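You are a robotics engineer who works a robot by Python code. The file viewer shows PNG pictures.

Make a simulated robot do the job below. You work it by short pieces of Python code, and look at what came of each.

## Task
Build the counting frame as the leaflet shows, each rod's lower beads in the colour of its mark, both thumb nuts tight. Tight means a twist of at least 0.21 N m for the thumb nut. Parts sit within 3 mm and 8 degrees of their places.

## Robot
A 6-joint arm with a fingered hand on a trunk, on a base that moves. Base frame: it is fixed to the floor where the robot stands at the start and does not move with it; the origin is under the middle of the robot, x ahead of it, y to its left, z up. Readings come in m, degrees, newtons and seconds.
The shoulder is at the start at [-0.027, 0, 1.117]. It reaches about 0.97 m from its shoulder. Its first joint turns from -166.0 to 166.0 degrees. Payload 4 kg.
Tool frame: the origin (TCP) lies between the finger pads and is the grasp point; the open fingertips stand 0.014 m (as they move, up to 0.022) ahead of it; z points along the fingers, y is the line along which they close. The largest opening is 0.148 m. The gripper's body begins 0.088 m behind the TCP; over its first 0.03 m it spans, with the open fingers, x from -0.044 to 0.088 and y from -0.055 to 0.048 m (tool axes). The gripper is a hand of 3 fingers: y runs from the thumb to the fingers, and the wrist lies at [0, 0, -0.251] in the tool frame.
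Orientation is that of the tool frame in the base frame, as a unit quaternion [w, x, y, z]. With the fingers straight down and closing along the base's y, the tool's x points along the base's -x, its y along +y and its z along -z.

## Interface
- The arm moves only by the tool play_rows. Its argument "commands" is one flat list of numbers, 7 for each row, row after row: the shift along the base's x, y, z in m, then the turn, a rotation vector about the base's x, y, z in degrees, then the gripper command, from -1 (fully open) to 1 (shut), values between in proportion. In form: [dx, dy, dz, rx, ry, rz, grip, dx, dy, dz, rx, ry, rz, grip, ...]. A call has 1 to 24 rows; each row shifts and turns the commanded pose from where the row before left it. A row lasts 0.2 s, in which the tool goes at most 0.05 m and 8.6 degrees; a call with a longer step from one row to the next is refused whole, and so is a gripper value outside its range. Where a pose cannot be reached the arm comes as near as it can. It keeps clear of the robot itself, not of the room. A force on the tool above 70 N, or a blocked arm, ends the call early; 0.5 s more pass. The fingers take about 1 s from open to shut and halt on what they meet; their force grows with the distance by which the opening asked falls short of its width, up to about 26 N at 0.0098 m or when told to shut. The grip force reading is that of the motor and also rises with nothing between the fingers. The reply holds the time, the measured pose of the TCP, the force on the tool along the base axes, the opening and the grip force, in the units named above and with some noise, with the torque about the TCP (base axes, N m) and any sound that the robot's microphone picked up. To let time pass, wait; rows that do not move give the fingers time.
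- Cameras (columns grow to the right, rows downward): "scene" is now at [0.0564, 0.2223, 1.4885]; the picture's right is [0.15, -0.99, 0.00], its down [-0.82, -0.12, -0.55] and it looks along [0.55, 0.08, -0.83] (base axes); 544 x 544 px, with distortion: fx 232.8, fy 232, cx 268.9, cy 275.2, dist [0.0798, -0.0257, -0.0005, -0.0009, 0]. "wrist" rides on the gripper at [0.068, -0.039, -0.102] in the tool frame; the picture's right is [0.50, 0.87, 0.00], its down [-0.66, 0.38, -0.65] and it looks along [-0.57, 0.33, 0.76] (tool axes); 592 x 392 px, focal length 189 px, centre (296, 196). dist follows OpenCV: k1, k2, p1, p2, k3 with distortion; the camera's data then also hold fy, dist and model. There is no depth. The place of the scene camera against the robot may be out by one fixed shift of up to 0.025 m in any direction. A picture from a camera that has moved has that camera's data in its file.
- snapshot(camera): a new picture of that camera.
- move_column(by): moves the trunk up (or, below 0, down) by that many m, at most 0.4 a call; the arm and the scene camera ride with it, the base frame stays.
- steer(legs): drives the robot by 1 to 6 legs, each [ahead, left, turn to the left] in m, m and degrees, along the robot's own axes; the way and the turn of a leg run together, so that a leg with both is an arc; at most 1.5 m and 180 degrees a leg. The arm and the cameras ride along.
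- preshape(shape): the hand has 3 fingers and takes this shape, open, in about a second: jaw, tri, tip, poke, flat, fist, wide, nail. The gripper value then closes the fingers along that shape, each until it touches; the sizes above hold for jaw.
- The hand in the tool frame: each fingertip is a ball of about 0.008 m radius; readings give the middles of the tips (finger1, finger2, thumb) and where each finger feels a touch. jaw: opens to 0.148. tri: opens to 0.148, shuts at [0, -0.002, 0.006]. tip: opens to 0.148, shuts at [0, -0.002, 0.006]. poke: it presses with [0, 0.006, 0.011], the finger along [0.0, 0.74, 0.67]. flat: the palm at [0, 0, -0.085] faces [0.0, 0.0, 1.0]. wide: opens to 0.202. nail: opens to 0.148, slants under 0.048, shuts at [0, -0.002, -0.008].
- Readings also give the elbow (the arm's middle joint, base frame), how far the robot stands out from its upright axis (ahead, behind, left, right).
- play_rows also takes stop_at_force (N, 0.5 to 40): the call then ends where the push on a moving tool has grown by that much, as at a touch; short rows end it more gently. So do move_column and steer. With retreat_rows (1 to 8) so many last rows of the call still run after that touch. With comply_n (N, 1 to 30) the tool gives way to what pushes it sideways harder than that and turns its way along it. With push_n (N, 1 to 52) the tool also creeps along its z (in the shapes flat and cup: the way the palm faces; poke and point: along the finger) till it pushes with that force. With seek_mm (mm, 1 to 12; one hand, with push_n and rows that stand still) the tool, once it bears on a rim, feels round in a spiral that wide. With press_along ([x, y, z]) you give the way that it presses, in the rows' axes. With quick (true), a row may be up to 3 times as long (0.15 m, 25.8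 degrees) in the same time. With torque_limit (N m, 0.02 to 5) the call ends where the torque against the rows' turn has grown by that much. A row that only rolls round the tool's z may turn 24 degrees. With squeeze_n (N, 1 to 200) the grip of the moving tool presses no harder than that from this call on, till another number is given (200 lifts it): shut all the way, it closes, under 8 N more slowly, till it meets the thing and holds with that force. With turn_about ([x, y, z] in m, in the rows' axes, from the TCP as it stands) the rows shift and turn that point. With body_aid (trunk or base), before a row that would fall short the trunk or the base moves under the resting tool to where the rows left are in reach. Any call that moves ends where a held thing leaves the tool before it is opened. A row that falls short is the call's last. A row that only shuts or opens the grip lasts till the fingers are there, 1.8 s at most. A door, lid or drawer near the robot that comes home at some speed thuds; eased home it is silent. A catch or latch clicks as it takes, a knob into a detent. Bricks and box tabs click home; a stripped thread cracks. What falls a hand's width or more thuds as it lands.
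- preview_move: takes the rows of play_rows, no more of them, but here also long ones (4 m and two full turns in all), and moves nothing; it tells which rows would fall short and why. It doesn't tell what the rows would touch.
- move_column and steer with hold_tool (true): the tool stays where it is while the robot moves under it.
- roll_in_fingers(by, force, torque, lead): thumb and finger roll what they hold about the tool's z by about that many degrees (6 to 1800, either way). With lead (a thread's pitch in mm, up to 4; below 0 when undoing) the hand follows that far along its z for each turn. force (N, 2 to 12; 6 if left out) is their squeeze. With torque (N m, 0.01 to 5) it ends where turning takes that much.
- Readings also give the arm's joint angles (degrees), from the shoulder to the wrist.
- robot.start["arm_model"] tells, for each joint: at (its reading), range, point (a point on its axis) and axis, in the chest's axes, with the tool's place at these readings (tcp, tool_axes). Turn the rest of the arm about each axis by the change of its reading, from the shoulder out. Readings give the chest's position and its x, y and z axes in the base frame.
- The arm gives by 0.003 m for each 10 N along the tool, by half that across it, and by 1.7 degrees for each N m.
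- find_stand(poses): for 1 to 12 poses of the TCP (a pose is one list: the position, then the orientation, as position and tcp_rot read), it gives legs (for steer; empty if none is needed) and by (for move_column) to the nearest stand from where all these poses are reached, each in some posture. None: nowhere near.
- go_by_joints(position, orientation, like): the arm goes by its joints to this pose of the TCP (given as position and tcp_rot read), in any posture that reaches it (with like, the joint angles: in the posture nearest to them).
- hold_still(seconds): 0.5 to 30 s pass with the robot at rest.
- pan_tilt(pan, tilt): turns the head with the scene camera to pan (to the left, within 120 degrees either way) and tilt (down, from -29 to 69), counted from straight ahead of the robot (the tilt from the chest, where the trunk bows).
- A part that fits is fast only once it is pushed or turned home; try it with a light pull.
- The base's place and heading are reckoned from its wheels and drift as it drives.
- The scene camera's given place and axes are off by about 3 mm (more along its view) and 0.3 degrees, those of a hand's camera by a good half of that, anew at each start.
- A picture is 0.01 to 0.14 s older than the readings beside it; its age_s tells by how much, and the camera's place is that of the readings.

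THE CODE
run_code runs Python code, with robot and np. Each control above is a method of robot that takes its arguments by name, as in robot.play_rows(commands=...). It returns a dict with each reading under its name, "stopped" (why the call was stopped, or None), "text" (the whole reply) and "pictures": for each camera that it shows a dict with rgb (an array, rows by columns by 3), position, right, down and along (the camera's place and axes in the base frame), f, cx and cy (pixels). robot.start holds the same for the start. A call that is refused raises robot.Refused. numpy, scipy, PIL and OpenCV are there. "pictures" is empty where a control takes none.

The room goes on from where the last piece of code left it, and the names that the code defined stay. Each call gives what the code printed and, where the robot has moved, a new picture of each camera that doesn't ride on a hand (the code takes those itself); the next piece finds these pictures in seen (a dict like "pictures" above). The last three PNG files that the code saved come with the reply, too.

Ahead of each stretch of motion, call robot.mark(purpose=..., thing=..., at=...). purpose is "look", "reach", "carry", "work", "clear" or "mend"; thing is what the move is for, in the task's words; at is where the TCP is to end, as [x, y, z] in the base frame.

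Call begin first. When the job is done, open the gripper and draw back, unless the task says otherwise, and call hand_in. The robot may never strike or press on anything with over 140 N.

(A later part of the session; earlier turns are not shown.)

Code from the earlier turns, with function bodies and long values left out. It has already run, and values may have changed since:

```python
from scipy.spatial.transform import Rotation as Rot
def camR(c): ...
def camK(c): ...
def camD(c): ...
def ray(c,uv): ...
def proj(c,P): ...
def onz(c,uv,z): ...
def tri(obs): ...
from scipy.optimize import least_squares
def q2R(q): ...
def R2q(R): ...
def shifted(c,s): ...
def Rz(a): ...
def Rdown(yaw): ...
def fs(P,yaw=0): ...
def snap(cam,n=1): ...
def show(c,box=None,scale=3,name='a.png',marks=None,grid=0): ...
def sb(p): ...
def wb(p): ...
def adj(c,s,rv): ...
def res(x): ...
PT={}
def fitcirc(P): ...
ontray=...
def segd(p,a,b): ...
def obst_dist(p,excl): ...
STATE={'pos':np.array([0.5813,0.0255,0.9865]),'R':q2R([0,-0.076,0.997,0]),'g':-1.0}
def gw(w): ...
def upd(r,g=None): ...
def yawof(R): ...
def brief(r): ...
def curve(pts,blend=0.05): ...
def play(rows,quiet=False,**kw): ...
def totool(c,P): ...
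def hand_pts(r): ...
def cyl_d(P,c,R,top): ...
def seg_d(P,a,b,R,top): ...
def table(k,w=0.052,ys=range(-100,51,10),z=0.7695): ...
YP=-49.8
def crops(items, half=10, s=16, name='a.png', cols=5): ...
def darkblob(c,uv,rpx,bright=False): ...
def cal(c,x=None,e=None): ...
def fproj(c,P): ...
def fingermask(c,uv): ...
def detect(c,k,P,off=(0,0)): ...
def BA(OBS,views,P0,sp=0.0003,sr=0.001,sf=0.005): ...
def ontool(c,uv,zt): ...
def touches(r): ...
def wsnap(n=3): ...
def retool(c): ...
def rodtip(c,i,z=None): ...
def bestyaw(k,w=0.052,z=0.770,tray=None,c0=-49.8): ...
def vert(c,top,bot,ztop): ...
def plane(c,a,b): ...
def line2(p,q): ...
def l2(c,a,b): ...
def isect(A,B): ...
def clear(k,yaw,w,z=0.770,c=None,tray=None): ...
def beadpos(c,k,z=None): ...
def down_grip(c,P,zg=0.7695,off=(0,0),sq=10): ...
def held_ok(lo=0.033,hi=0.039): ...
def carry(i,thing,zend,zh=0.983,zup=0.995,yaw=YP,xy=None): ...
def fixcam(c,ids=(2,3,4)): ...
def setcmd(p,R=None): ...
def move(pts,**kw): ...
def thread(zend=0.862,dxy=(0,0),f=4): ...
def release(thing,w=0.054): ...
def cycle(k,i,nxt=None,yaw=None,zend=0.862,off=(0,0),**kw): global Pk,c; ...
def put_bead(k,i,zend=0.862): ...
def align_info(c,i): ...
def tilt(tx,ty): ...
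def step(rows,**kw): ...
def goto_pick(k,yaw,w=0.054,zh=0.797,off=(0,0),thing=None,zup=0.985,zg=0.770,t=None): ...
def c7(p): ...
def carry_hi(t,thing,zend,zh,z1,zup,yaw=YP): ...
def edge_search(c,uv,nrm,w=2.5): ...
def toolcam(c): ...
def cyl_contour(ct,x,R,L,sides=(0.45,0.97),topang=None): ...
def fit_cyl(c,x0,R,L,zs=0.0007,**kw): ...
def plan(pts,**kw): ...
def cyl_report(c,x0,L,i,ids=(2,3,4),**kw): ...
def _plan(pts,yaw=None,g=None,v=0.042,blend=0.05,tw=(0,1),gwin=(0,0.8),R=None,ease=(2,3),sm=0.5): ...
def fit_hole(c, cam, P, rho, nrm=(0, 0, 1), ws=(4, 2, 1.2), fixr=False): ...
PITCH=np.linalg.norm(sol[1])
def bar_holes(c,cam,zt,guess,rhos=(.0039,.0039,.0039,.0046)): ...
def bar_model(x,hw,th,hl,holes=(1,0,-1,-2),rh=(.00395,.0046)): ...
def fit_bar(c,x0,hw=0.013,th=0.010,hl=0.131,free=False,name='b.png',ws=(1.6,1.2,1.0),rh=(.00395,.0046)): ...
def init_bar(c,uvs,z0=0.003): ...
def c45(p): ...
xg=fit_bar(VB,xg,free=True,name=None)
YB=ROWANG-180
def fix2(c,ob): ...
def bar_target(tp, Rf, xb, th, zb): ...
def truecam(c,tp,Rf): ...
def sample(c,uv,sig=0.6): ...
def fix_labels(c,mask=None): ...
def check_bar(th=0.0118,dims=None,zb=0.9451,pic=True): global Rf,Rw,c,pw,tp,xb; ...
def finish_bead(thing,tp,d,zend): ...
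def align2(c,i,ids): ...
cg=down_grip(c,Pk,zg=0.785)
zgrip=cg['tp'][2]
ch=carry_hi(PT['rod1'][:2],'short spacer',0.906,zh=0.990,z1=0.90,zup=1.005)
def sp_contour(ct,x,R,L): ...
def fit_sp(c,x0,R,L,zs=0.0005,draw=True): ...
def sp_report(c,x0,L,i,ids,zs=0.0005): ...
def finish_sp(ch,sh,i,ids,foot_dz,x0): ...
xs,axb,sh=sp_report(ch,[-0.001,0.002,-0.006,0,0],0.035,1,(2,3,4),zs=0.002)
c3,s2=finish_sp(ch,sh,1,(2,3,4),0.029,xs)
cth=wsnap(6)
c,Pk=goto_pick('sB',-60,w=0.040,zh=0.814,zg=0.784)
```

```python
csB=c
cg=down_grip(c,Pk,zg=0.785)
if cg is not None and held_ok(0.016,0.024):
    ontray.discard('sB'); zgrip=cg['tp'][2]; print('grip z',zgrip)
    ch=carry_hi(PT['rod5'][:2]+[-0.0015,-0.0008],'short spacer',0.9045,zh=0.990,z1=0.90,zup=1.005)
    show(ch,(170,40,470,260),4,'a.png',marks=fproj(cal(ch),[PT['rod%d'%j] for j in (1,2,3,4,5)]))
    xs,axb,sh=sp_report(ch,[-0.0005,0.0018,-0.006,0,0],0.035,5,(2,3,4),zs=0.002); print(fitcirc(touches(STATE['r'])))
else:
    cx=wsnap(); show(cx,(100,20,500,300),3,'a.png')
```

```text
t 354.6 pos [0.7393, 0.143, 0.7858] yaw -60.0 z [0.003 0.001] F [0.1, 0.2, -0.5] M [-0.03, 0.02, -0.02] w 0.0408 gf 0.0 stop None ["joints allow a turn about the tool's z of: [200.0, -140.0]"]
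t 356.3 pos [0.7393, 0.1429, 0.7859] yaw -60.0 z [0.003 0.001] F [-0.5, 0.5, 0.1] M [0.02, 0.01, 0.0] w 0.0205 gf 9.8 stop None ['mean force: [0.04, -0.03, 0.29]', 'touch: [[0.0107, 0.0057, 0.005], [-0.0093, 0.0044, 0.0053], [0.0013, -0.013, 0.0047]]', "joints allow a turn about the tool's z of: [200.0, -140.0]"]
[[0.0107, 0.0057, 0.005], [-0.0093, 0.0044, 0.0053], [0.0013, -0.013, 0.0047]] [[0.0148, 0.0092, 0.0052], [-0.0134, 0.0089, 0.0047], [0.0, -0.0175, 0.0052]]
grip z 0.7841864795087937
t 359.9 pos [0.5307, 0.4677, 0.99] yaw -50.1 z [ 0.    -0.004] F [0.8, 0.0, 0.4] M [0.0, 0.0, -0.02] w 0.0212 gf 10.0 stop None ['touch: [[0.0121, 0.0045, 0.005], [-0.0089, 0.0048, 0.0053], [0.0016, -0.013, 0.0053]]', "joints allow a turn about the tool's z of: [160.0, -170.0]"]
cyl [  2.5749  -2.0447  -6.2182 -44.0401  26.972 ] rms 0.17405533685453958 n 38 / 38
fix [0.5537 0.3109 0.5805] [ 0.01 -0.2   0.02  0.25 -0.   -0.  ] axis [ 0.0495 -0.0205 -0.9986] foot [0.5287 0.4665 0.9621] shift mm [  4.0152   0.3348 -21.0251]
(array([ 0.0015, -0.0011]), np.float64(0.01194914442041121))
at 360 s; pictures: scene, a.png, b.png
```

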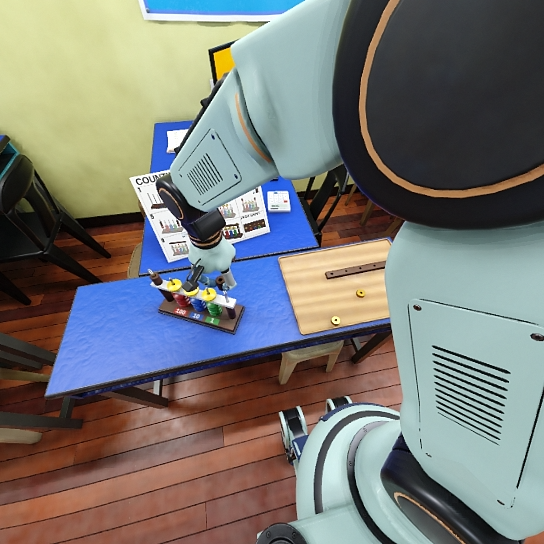

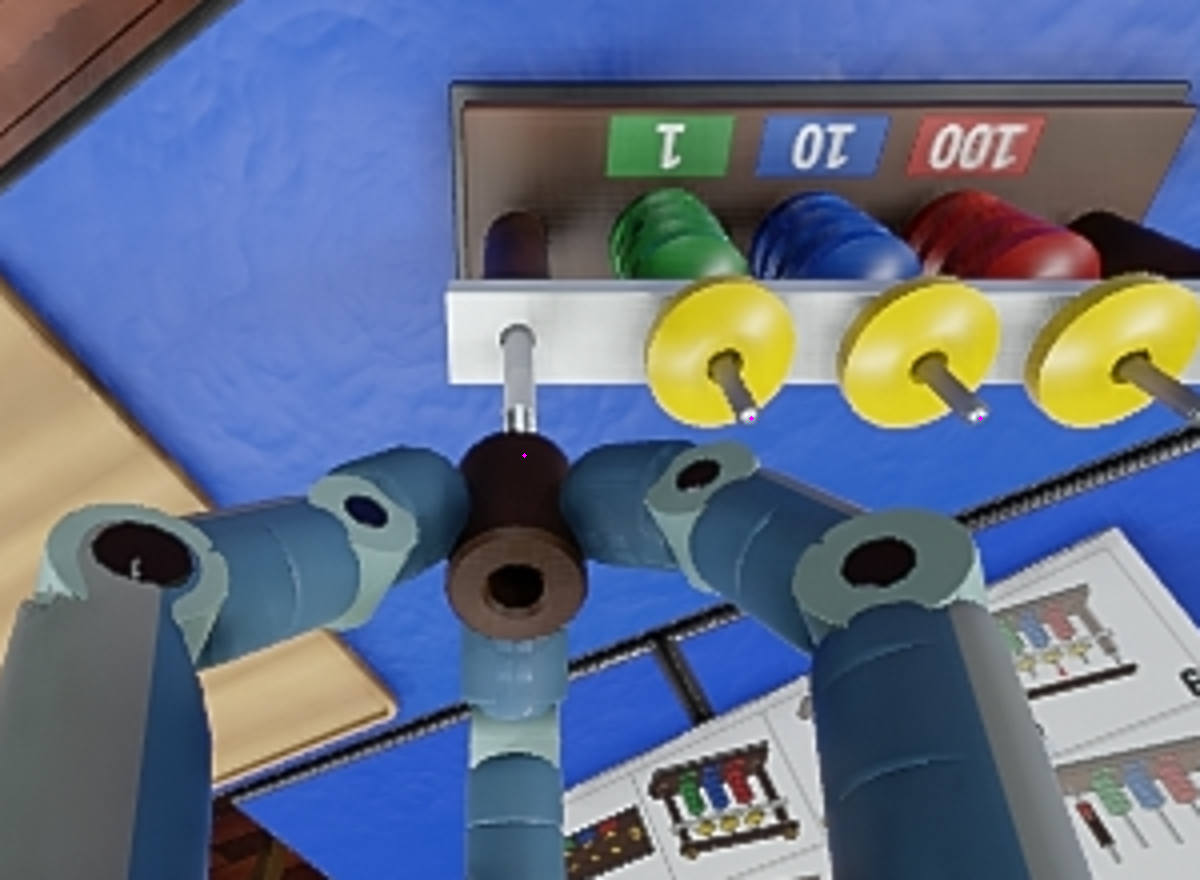

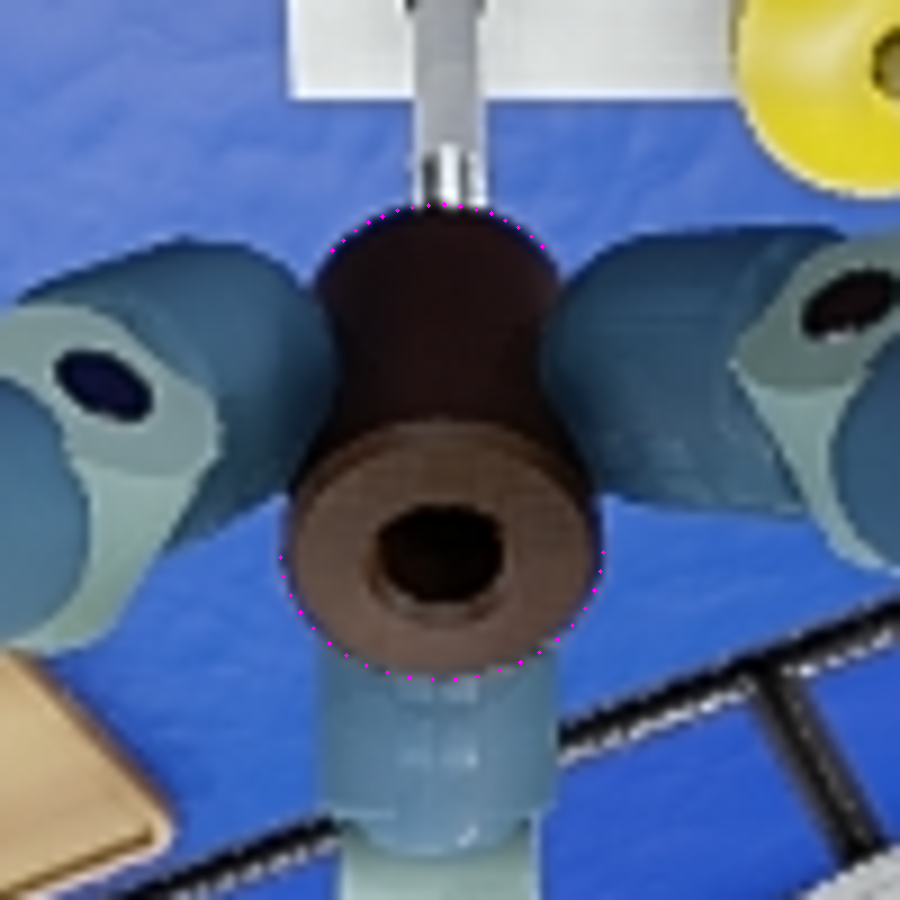

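```python
c3,s2=finish_sp(ch,sh,5,(2,3,4),0.029,xs)
if np.linalg.norm(s2)<0.002:
    ok=thread(0.9045,dxy=0.7*s2); print(ok,STATE['pos'])
    c4=wsnap(); show(c4,(130,40,470,290),3.5,'a.png')
```

```text
t 360.7 pos [0.5337, 0.4659, 0.9754] yaw -50.1 z [ 0.    -0.004] F [0.1, 0.3, -0.3] M [0.02, 0.02, -0.03] w 0.0212 gf 9.9 stop None ['touch: [[0.0113, 0.0053, 0.0046], [-0.0087, 0.0052, 0.0045], [0.0023, -0.0133, 0.005]]', "joints allow a turn about the tool's z of: [160.0, -170.0]"]
cyl [  2.534   -1.9934  -6.2061 -40.7933  23.6233] rms 0.16841269119523133 n 38 / 38
fix [ 2.9307  3.0346 -4.9959] [-1.53  0.12  2.03 -0.05 -0.28 -0.18] axis [ 0.0436 -0.02   -0.9988] foot [0.5364 0.4676 0.941 ] shift mm [-3.7007 -0.6964  0.0604]
at 361 s; pictures: scene, b.png
```

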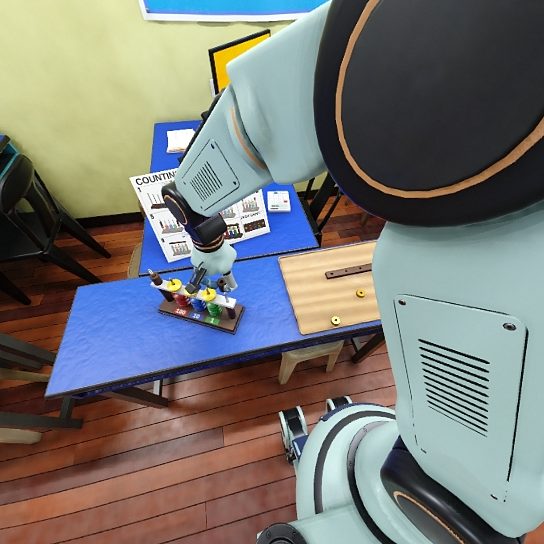

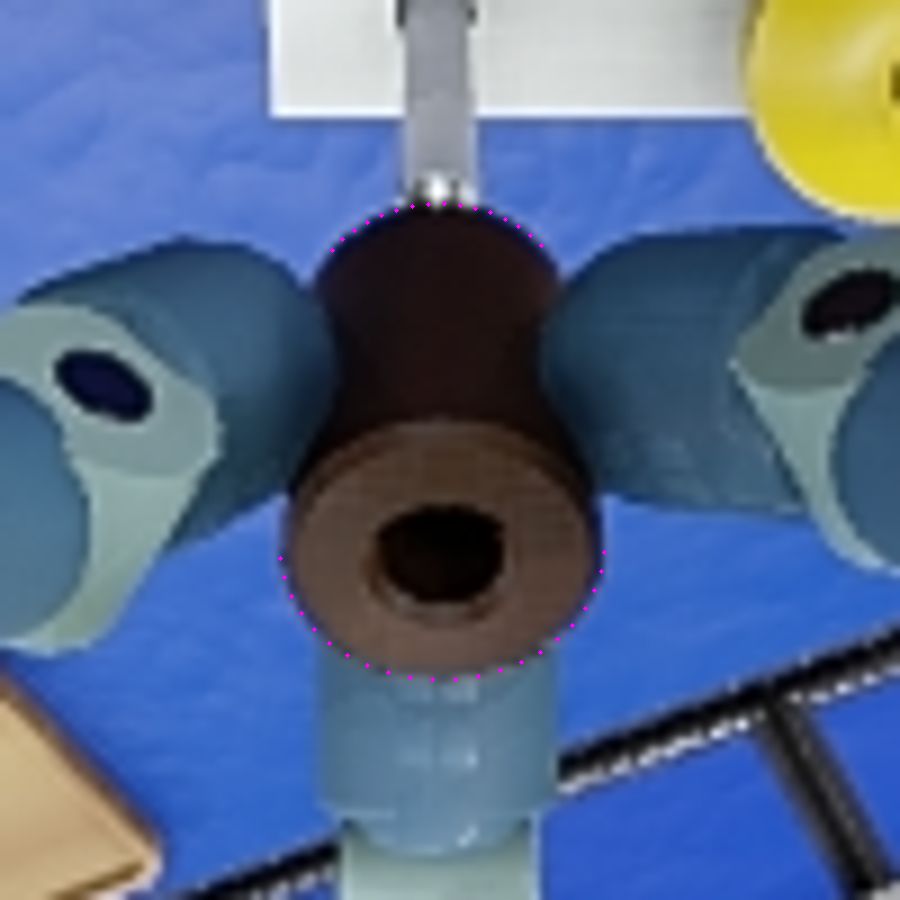

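```python
for ids in [(3,4),(2,4),(2,3),(4,),(3,)]:
    print(ids,fixcam(c3,ids))
marks=[rodtip(c3,j)[1] for j in (2,3,4)]; print(marks)
show(c3,(260,80,560,220),4,'a.png',marks=[m for m in marks if m is not None])
xs,axb,s2=sp_report(c3,xs,0.035,5,(3,4),zs=0.0003)
```

```text
(3, 4) (array([-0.0005,  0.0019,  0.0004]), array([ 0.06,  0.05,  0.03, -0.08]), 2)
(2, 4) (array([ 0.0027,  0.0023, -0.005 ]), array([-0.51,  0.1 ,  0.68, -0.2 ]), 2)
(2, 3) (array([ 0.0037,  0.0037, -0.0058]), array([-1.47,  0.03,  1.73, -0.14]), 2)
(4,) (array([-0.0003,  0.0019,  0.0001]), array([ 0.09, -0.04]), 1)
(3,) (array([-0.0005,  0.0018,  0.0006]), array([ 0.08, -0.02]), 1)
[array([491.2399, 147.2736]), array([422.9683, 147.3258]), array([360.8242, 147.3411])]
cyl [  2.534   -1.9934  -6.2061 -40.7933  23.6233] rms 0.16841269119523133 n 38 / 38
fix [-0.4695  1.8808  0.4393] [ 0.06  0.05  0.03 -0.08] axis [ 0.0436 -0.02   -0.9988] foot [0.533  0.4664 0.9465] shift mm [-0.3004  0.4574 -5.3748]
at 361 s; pictures: a.png, b.png
```

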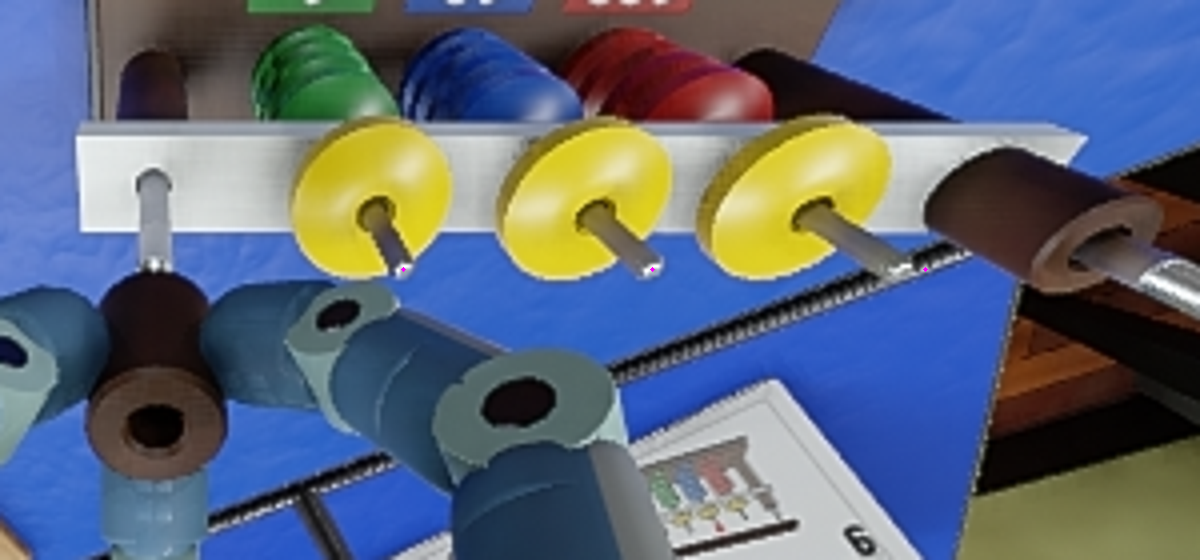

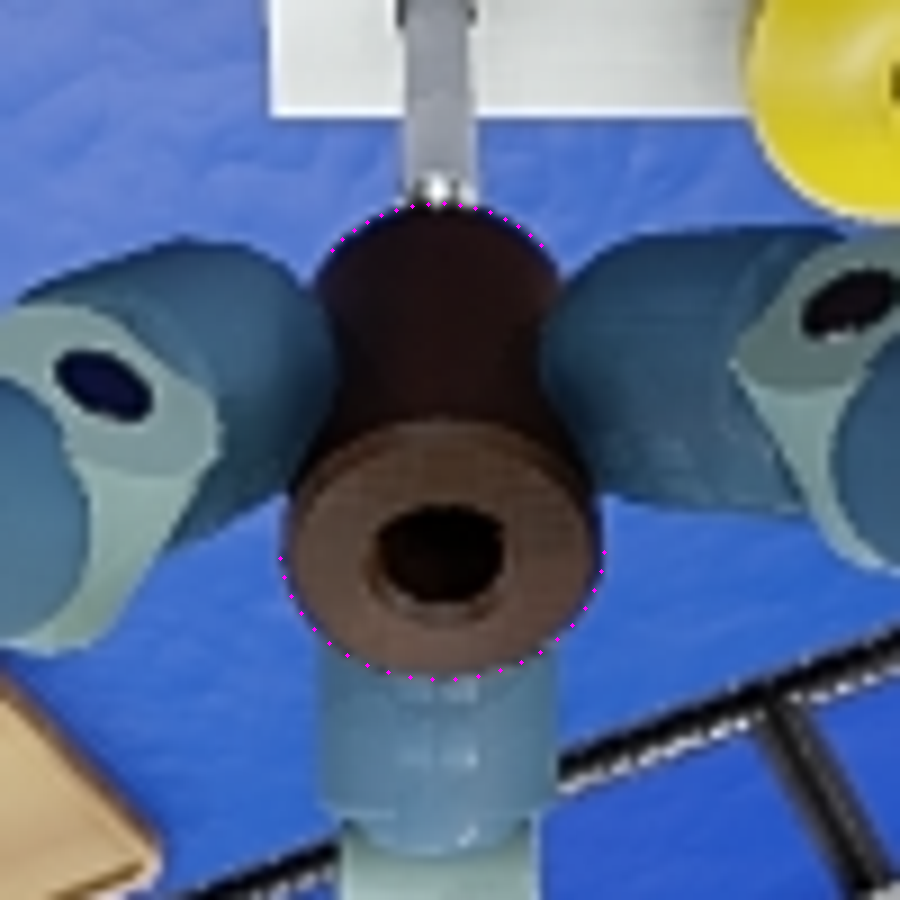

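```python
ok=thread(0.9035,dxy=0.7*s2); print(ok,STATE['pos'])
c4=wsnap(); show(c4,(130,40,470,290),3.5,'a.png')
```

```text
t 364.4 pos [0.5335, 0.4666, 0.9049] yaw -50.1 z [ 0.001 -0.003] F [1.3, -0.9, 2.3] M [0.01, 0.02, -0.01] w 0.0213 gf 10.1 stop stopped in row 12: the force on the tool changed by as much as was asked; the commanded pose now lies on the row's line, as far along as the tool got ['touch: [[0.0111, 0.0045, 0.0057], [-0.0089, 0.0038, 0.0053], [0.0017, -0.0132, 0.0054]]', "joints allow a turn about the tool's z of: [160.0, -180.0]", "stopped in row 12: the force on the tool changed by as much as was asked; the commanded pose now lies on the row's line, as far along as the tool got"]
False [0.5346 0.4669 0.9049]
at 364 s; pictures: scene, a.png
```

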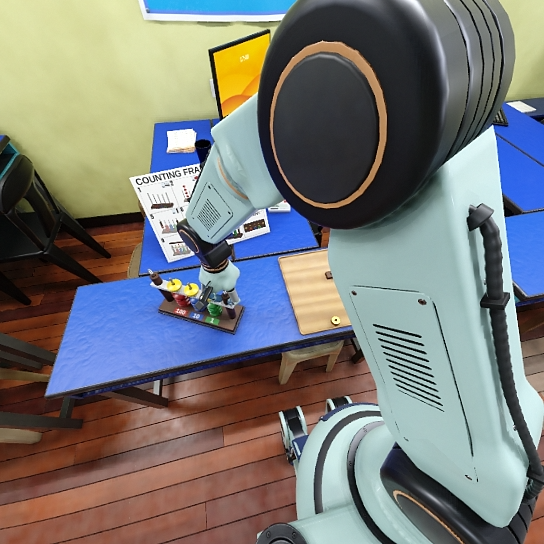

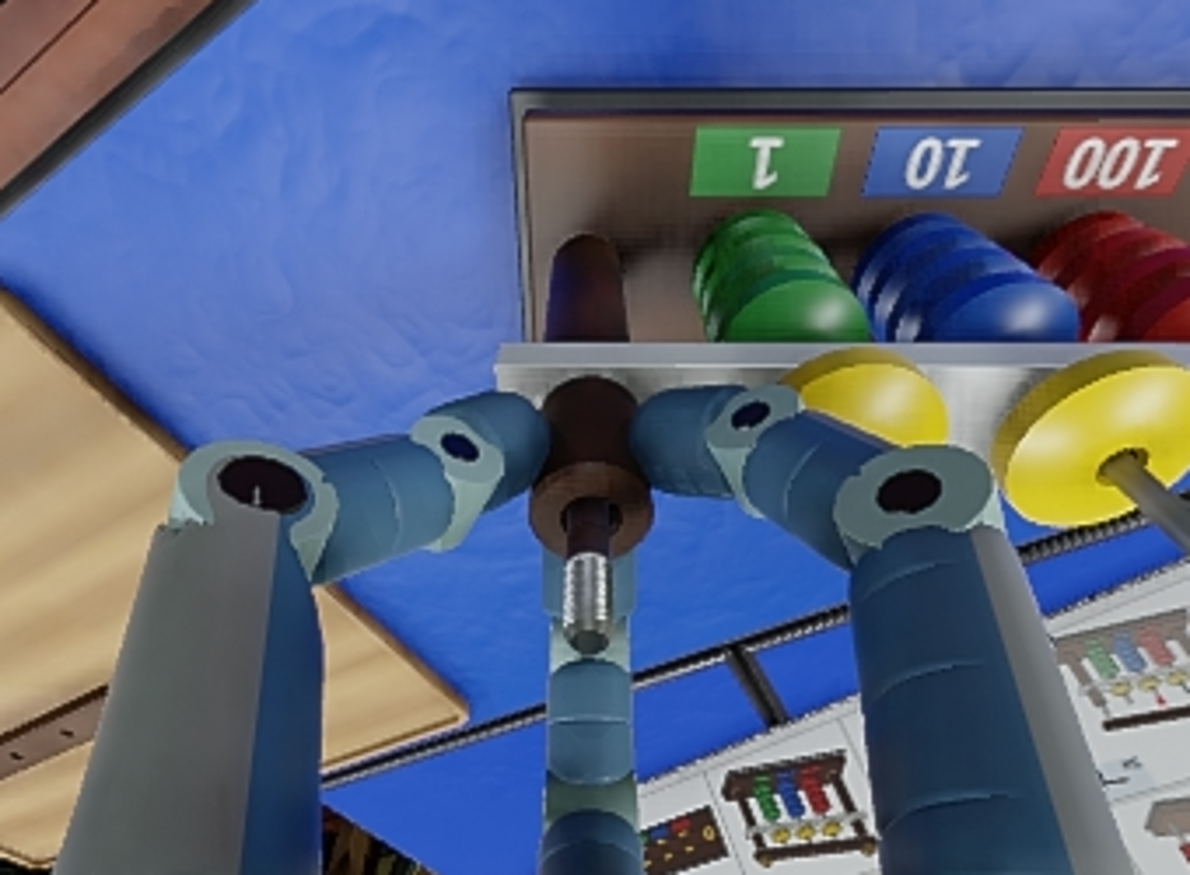

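```python
cth5=c4
release('short spacer',w=0.040)
print(YB,xg)
```

```text
t 365.4 pos [0.5346, 0.468, 0.9047] yaw -50.1 z [ 0.001 -0.003] F [0.1, 0.4, -0.3] M [0.03, 0.01, -0.02] w 0.041 gf 0.1 stop None ['mean force: [0.23, -0.38, 1.2]', "joints allow a turn about the tool's z of: [160.0, -180.0]"]
-110.09386899292696 [-0.0008 -0.0087  0.0348  0.0065  0.006  -0.0056  0.0129  0.0118  0.1302]
at 365 s; pictures: scene, c.png
```

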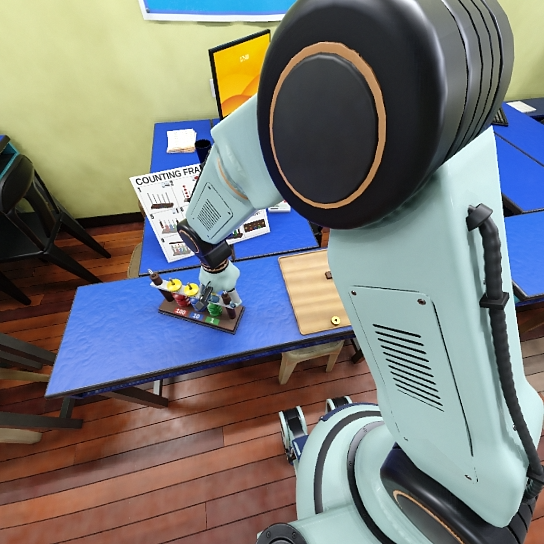

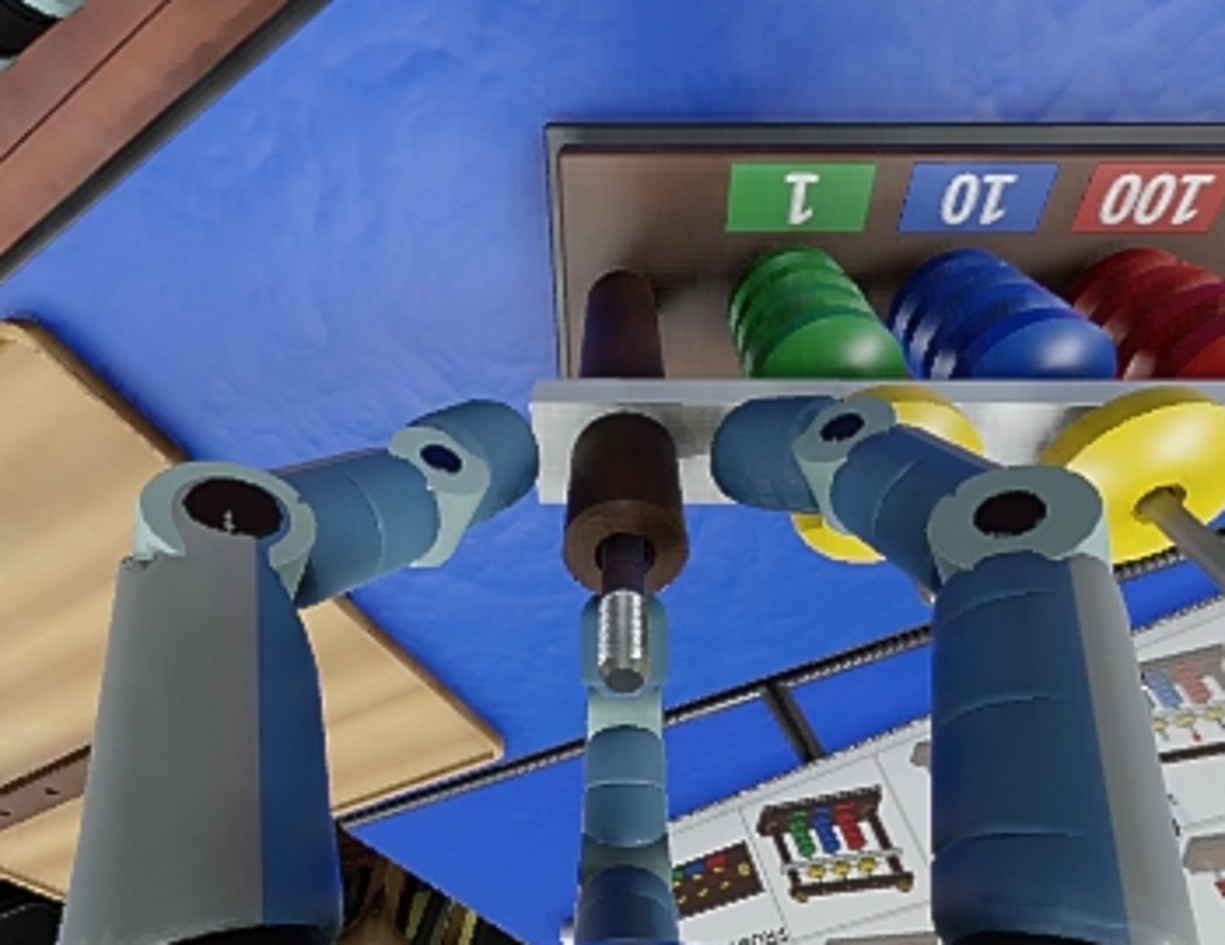

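```python
yT=-80.2; Rt=Rdown(yT); t=PT['T3'][:2]+Rt[:2,1]*0.008
p=STATE['pos']; robot.mark(purpose='reach',thing='top bar',at=[float(t[0]),float(t[1]),0.768])
mid=np.r_[p[:2]+(t-p[:2])*np.clip((p[1]-0.36)/(p[1]-t[1]),0,0.8),0.99]
r=move([[p[0],p[1],0.997],mid,[t[0],t[1],0.90],[t[0],t[1],0.800]],yaw=yT,g=gw(0.056),blend=[0.028,0.15,0.06],tw=(0.27,0.85),gwin=(0.3,0.6),v=0.046)
c=wsnap(); cT=c
uvs=[]
for k in ('T1','T2','T3','T4','T5'):
    P,b=beadpos(c,k); print(k,P,PT[k],b); uvs.append(b)
show(c,(150,0,450,280),4,'a.png',marks=uvs)
```

```text
t 369.3 pos [0.7074, 0.0051, 0.7977] yaw -80.3 z [0.006 0.   ] F [0.3, 0.1, -0.2] M [0.0, -0.03, -0.04] w 0.0564 gf 0.1 stop None ["joints allow a turn about the tool's z of: [200.0, -140.0]"]
T1 None [0.6824 0.1106 0.7672] [405.5525 -21.3215]
T2 [0.6908 0.0562 0.7671] [0.692  0.0564 0.7671] [333.147   91.0355]
T3 [0.6997 0.0017 0.7672] [0.7011 0.0022 0.7672] [290.9104 157.8   ]
T4 [ 0.7089 -0.0529  0.7672] [ 0.7104 -0.0522  0.7672] [263.3349 201.9422]
T5 [ 0.7181 -0.1073  0.7672] [ 0.7197 -0.1063  0.7672] [243.9565 233.0278]
at 369 s; pictures: scene, a.png
```

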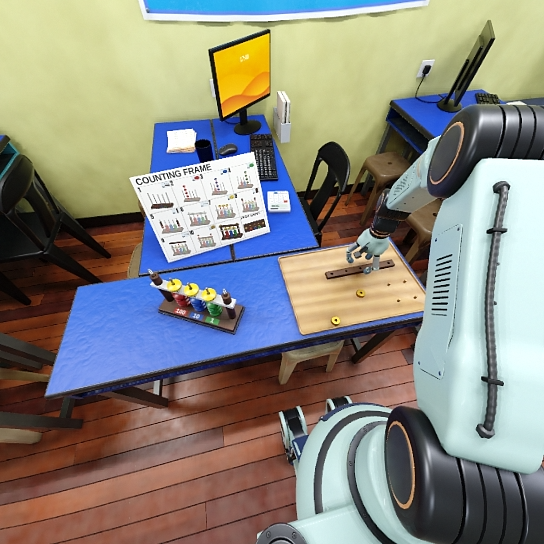

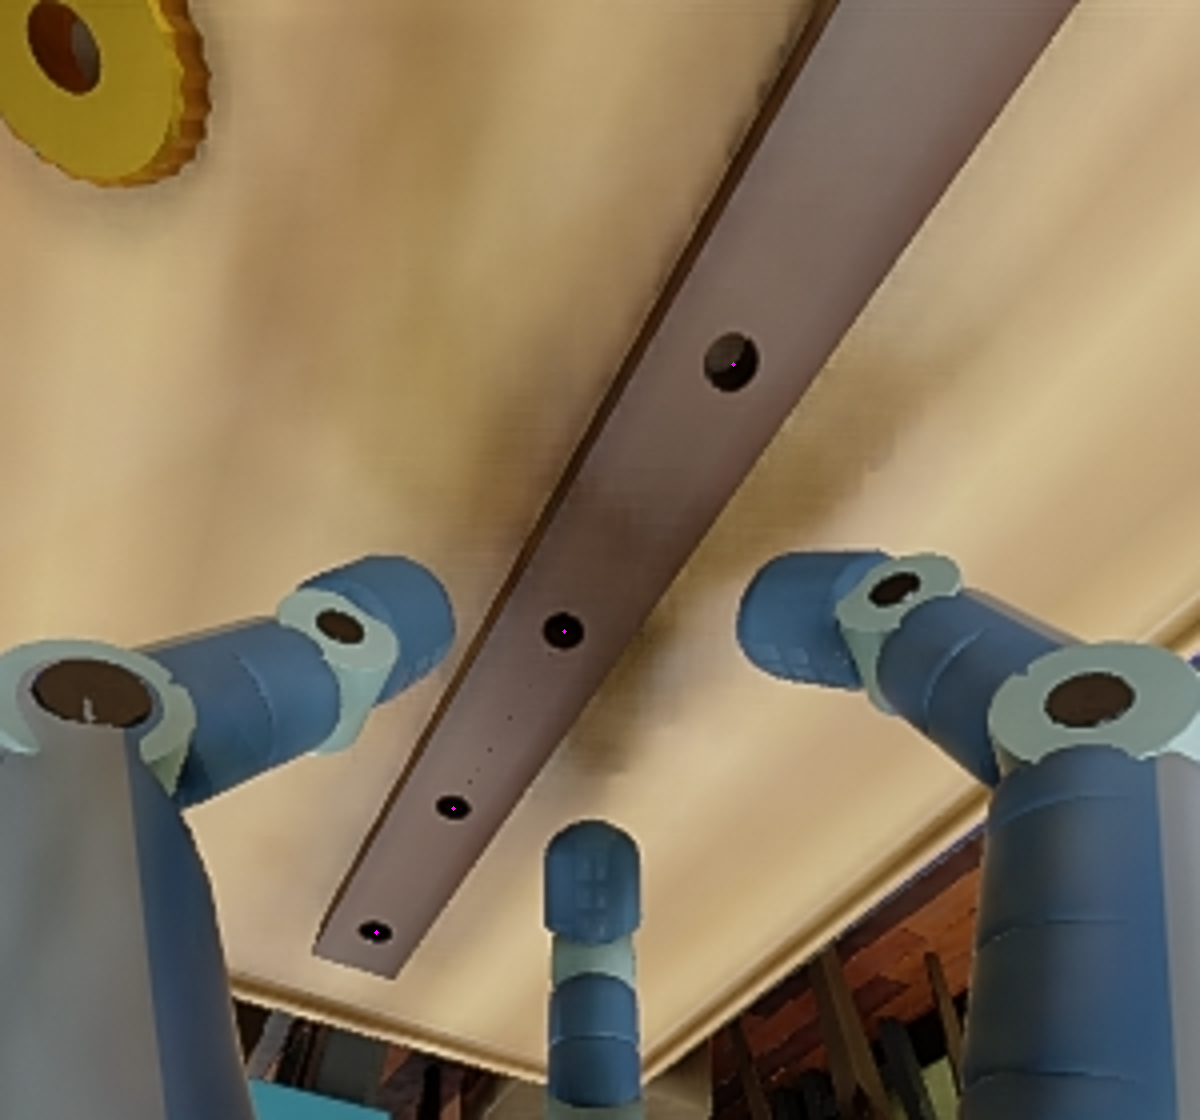

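```python
x0=init_bar(c,np.array(uvs[1:]),z0=c['tp'][2]-0.7672); print(x0)
xT=fit_bar(c,x0,0.013,0.012,0.130,free=True,ws=(3,2,1.2,1.0))
print(c['tp'],STATE['pos'])
ctr=c['tp']+c['tR']@xT[:3]; print('bar centre top',ctr)
```

```text
[-0.0001 -0.0074  0.0308  0.      0.0003 -0.0006]
bar mm [ 0.0253 -7.6214 30.2288] deg [-0.363   0.256  -0.1303] dims [ 12.6648  16.     129.4803] rms [0.17 0.06 0.07 0.08 0.12] 105 / 105
[0.7067 0.0034 0.7989] [0.7089 0.0035 0.8   ]
bar centre top [0.6993 0.0022 0.7686]
at 369 s; pictures: b.png
```

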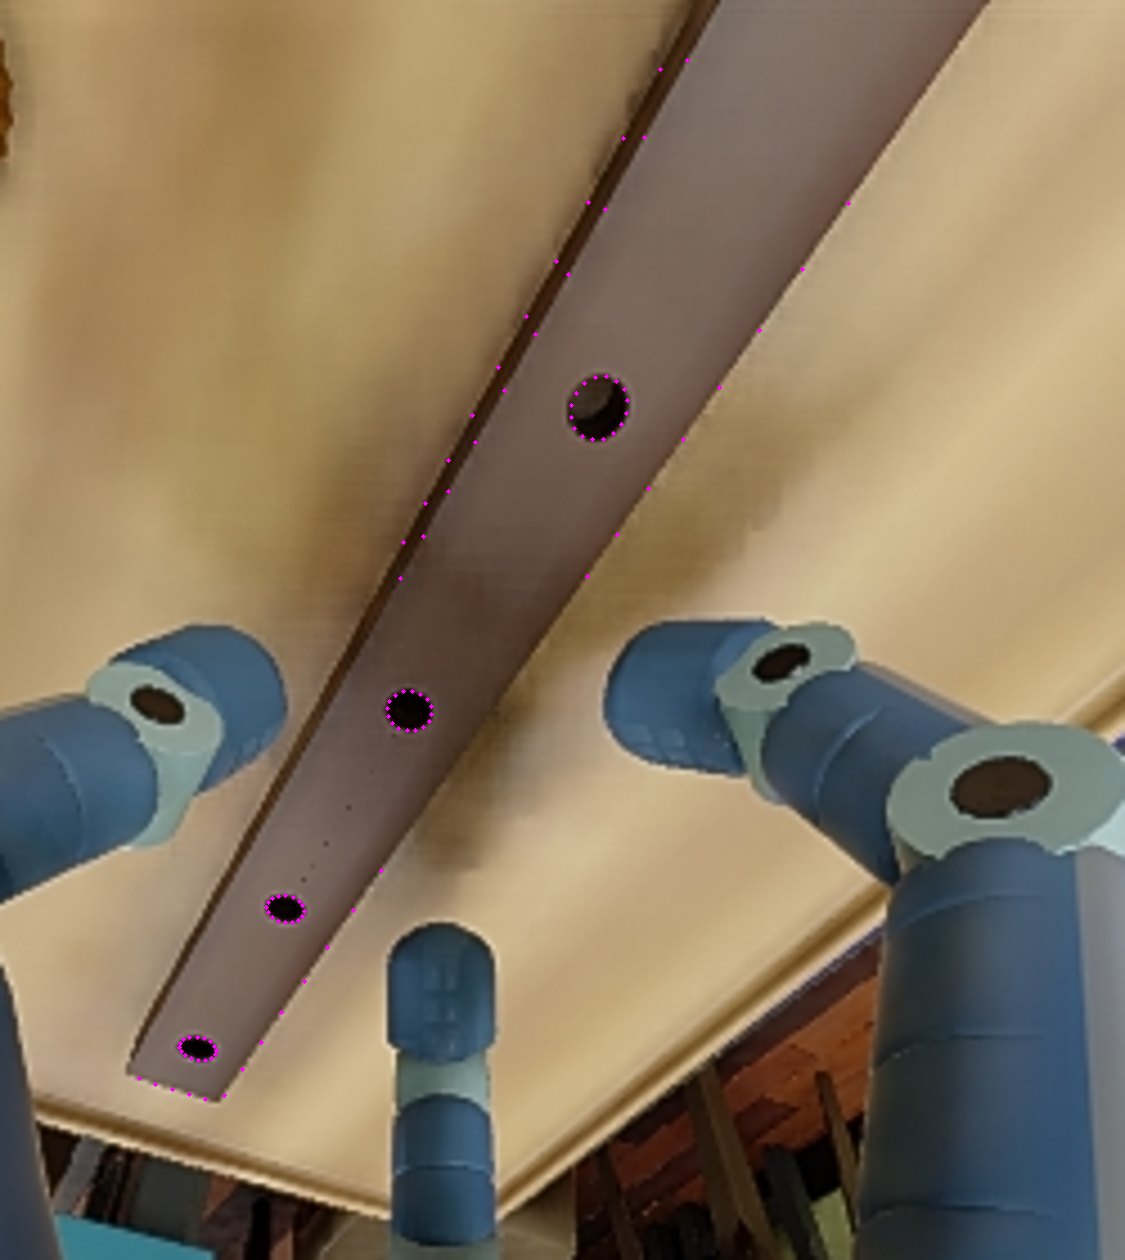

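```python
g=STATE['g']; dz=0.768-STATE['pos'][2]
rows=np.zeros((6,7)); rows[:,6]=g; rows[:,2]=dz*np.array([.2,.22,.22,.18,.1,.08]); rows[0,0]=-0.0007
r=step(rows,stop_at_force=2.5)
if r['position'][2]<0.7725:
    r=step([[0,0,0,0,0,0,gw(0.042)]]); print(r['fingertips'])
    r=step([[0,0,0,0,0,0,gw(0.034)]]); print(r['fingertips'])
c=wsnap()
x0=xT.copy(); x0[2]=xT[2]-(cT['tp'][2]-c['tp'][2])
dimsT=[0.0128,0.014,0.1298]
xb=fit_bar(c,x0,*dimsT,ws=(4,3,2,1.2,1.0))
```

```text
t 371.4 pos [0.7082, 0.0033, 0.7701] yaw -80.3 z [0.006 0.   ] F [0.7, 0.2, 0.7] M [-0.03, -0.03, 0.0] w 0.0568 gf 0.0 stop stopped in row 6: the force on the tool changed by as much as was asked; the commanded pose now lies on the row's line, as far along as the tool got ['touch: [-, [-0.0317, 0.0168, 0.0153], -]', "joints allow a turn about the tool's z of: [200.0, -140.0]", "stopped in row 6: the force on the tool changed by as much as was asked; the commanded pose now lies on the row's line, as far along as the tool got"]
t 372.7 pos [0.7082, 0.0033, 0.7702] yaw -80.3 z [0.006 0.   ] F [0.8, 0.2, 1.5] M [0.01, 0.02, -0.01] w 0.0406 gf 2.5 stop None ['mean force: [0.11, 0.23, 0.11]', 'touch: [[0.0193, 0.0048, 0.0033], [-0.019, 0.0058, 0.0043], [-0.0005, -0.0208, 0.0048]]', "joints allow a turn about the tool's z of: [200.0, -140.0]"]
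[[0.0181, 0.0122, 0.0048], [-0.0188, 0.0123, 0.0034], [-0.0001, -0.0269, 0.0053]]
t 373.6 pos [0.708, 0.0033, 0.7701] yaw -80.3 z [0.006 0.   ] F [0.4, -0.5, 0.2] M [0.0, 0.02, 0.02] w 0.0375 gf 9.8 stop None ['mean force: [-0.23, -0.28, 0.47]', 'touch: [[0.0153, 0.0054, 0.0036], [-0.0166, 0.005, 0.0035], [0.0004, -0.0211, 0.0046]]', "joints allow a turn about the tool's z of: [200.0, -140.0]"]
[[0.0146, 0.0105, 0.0035], [-0.0163, 0.0103, 0.0031], [0.0, -0.0263, 0.0053]]
bar mm [-0.312  -8.5552  2.154 ] deg [-11.0116  -0.2901   0.193 ] dims [ 12.7999  14.0001 129.7999] rms [0.29 0.44 0.22 0.19 0.39] 105 / 105
at 374 s; pictures: scene, b.png
```

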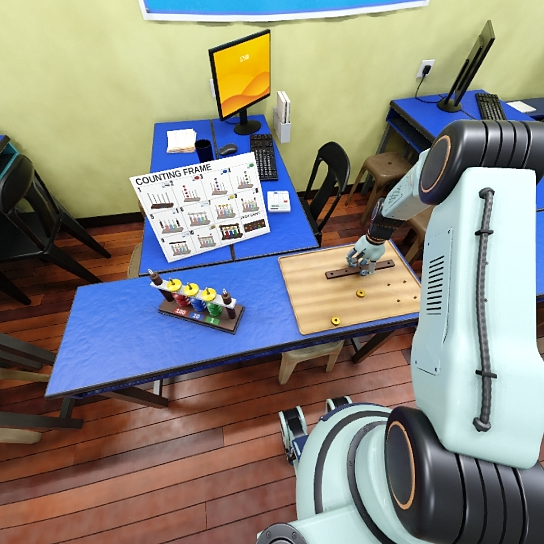

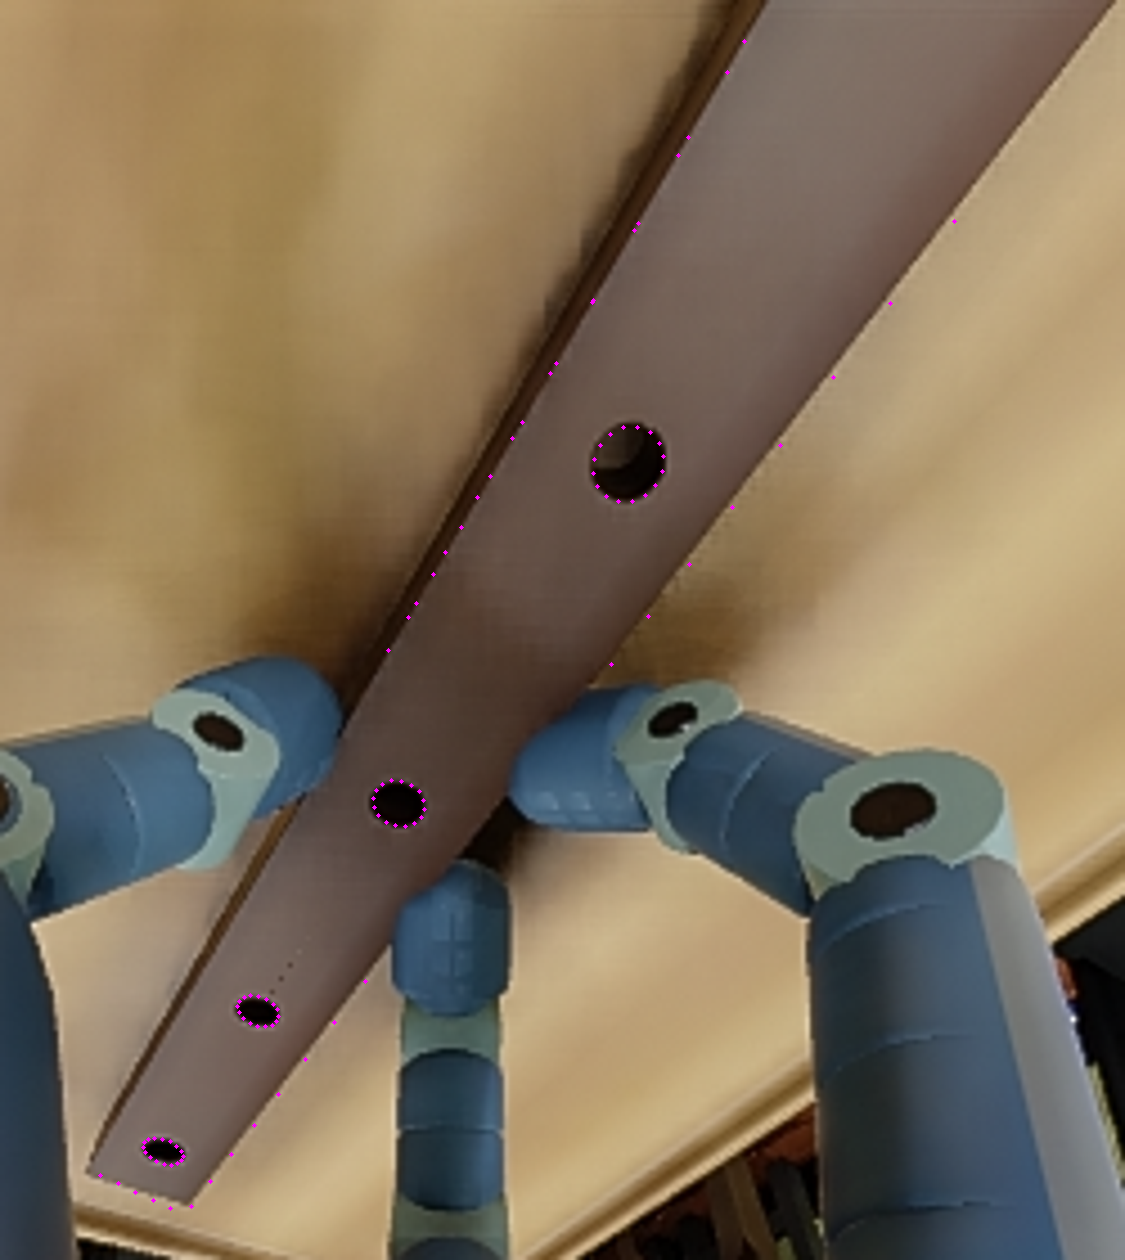

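```python
c=wsnap()
rs=robot.snapshot(camera='wrist'); print(rs['text'])
def bar_holes(c,xb):
    ct=toolcam(c); Rb=Rot.from_rotvec(xb[3:6]).as_matrix(); out=[]
    for j in (1,0,-1,-2):
        P=xb[:3]+Rb[:,0]*j*PITCH; uv=fproj(ct,P)[0]; dist=(P-ct['position'])@ct['along']
        b=darkblob(c,uv,0.0042*189/dist); out.append(uv if b is None else b)
    return np.array(out)
x0=init_bar(c,bar_holes(c,xb),z0=0.0015); print(x0)
xb=fit_bar(c,x0,*dimsT,ws=(1.6,1.2,1.0))
xf=fit_bar(c,xb,*dimsT,free=True,ws=(1.2,1.0),name=None)
```

```text
taken
[ 0.0002 -0.0088  0.0009  0.      0.0051  0.0018]
bar mm [ 0.0752 -8.769   1.0796] deg [-0.9815  0.229  -0.0069] dims [ 12.7999  13.9999 129.7999] rms [0.21 0.14 0.11 0.1  0.17] 105 / 105
bar mm [ 0.155  -8.8693  0.8565] deg [-2.8652  0.3316 -0.0645] dims [ 12.594   18.     129.5852] rms [0.19 0.13 0.06 0.07 0.12] 105 / 105
at 374 s; pictures: b.png
```

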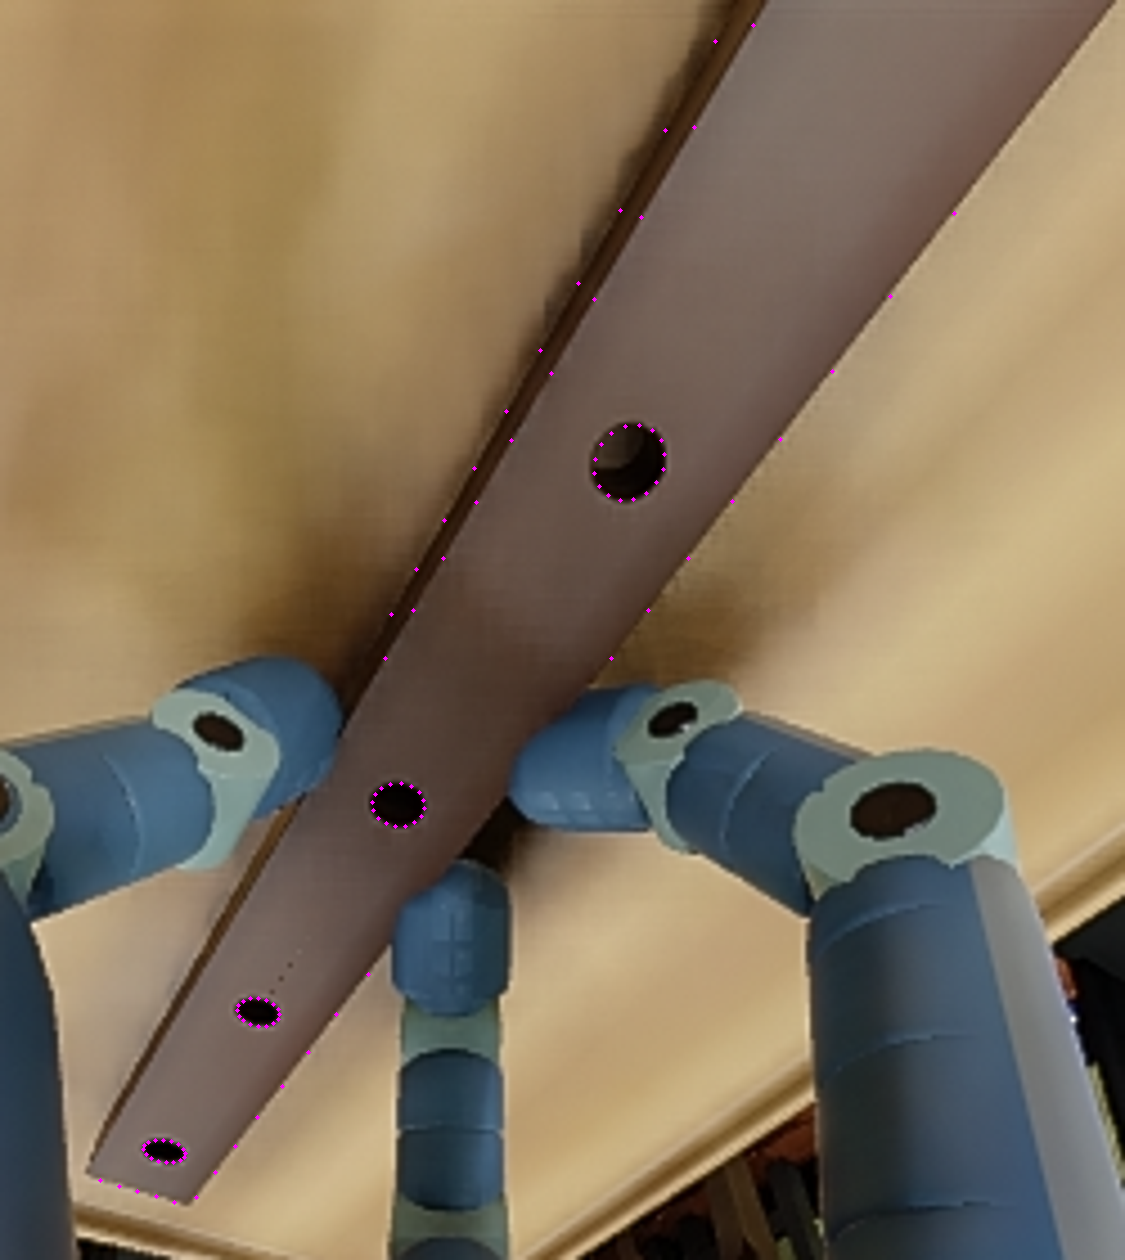

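```python
Rw0=Rdown(YB); tgt=np.r_[PT['rod3'][:2],0]-Rw0@np.r_[xb[:2],0]
robot.mark(purpose='carry',thing='top bar',at=[float(tgt[0]),float(tgt[1]),0.925])
p=STATE['pos'].copy()
r=step([[0,0,dz,0,0,0,STATE['g']] for dz in (0.004,0.008,0.01,0.008)])
c=wsnap(1); x0=init_bar(c,bar_holes(c,xb),z0=xb[2]); xb=fit_bar(c,x0,*dimsT,ws=(1.6,1.2,1.0))
t=touches(r); print(r['fingertips'])
good=t is not None and all(x is not None for x in t) and abs(xb[2]-0.001)<0.002 and abs(np.degrees(xb[4]))<3
if good:
    ontray.discard('T'); p=STATE['pos'].copy()
    mid=np.r_[p[:2]+(tgt[:2]-p[:2])*0.42,0.992]
    r=move([[p[0],p[1],0.90],mid,[tgt[0],tgt[1],0.972]],yaw=YB,blend=[0.07,0.10],tw=(0.2,0.88),v=0.040,ease=(3,5))
    print(r['fingertips'])
    c=wsnap(); x0=init_bar(c,bar_holes(c,xb),z0=xb[2]); xb=fit_bar(c,x0,*dimsT,ws=(1.6,1.2,1.0),name=None)
    check_bar(0.014,dimsT,0.9451)
```

```text
t 374.9 pos [0.7061, 0.0054, 0.8017] yaw -80.3 z [-0.003 -0.   ] F [-0.1, 0.7, 0.1] M [-0.01, 0.0, -0.01] w 0.0369 gf 6.5 stop None ['touch: [[0.0179, 0.0065, 0.0041], [-0.0177, 0.0051, 0.004], [0.0005, -0.0206, 0.0058]]', "joints allow a turn about the tool's z of: [200.0, -140.0]"]
bar mm [-0.1092 -7.6577  3.1988] deg [ 1.5802  0.2256 -0.0198] dims [ 12.7999  13.9999 129.7999] rms [0.16 0.09 0.15 0.11 0.09] 104 / 105
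[[0.018, 0.0116, 0.0039], [-0.0171, 0.0119, 0.0046], [-0.0003, -0.0264, 0.0057]]
at 375 s; pictures: scene, b.png
```

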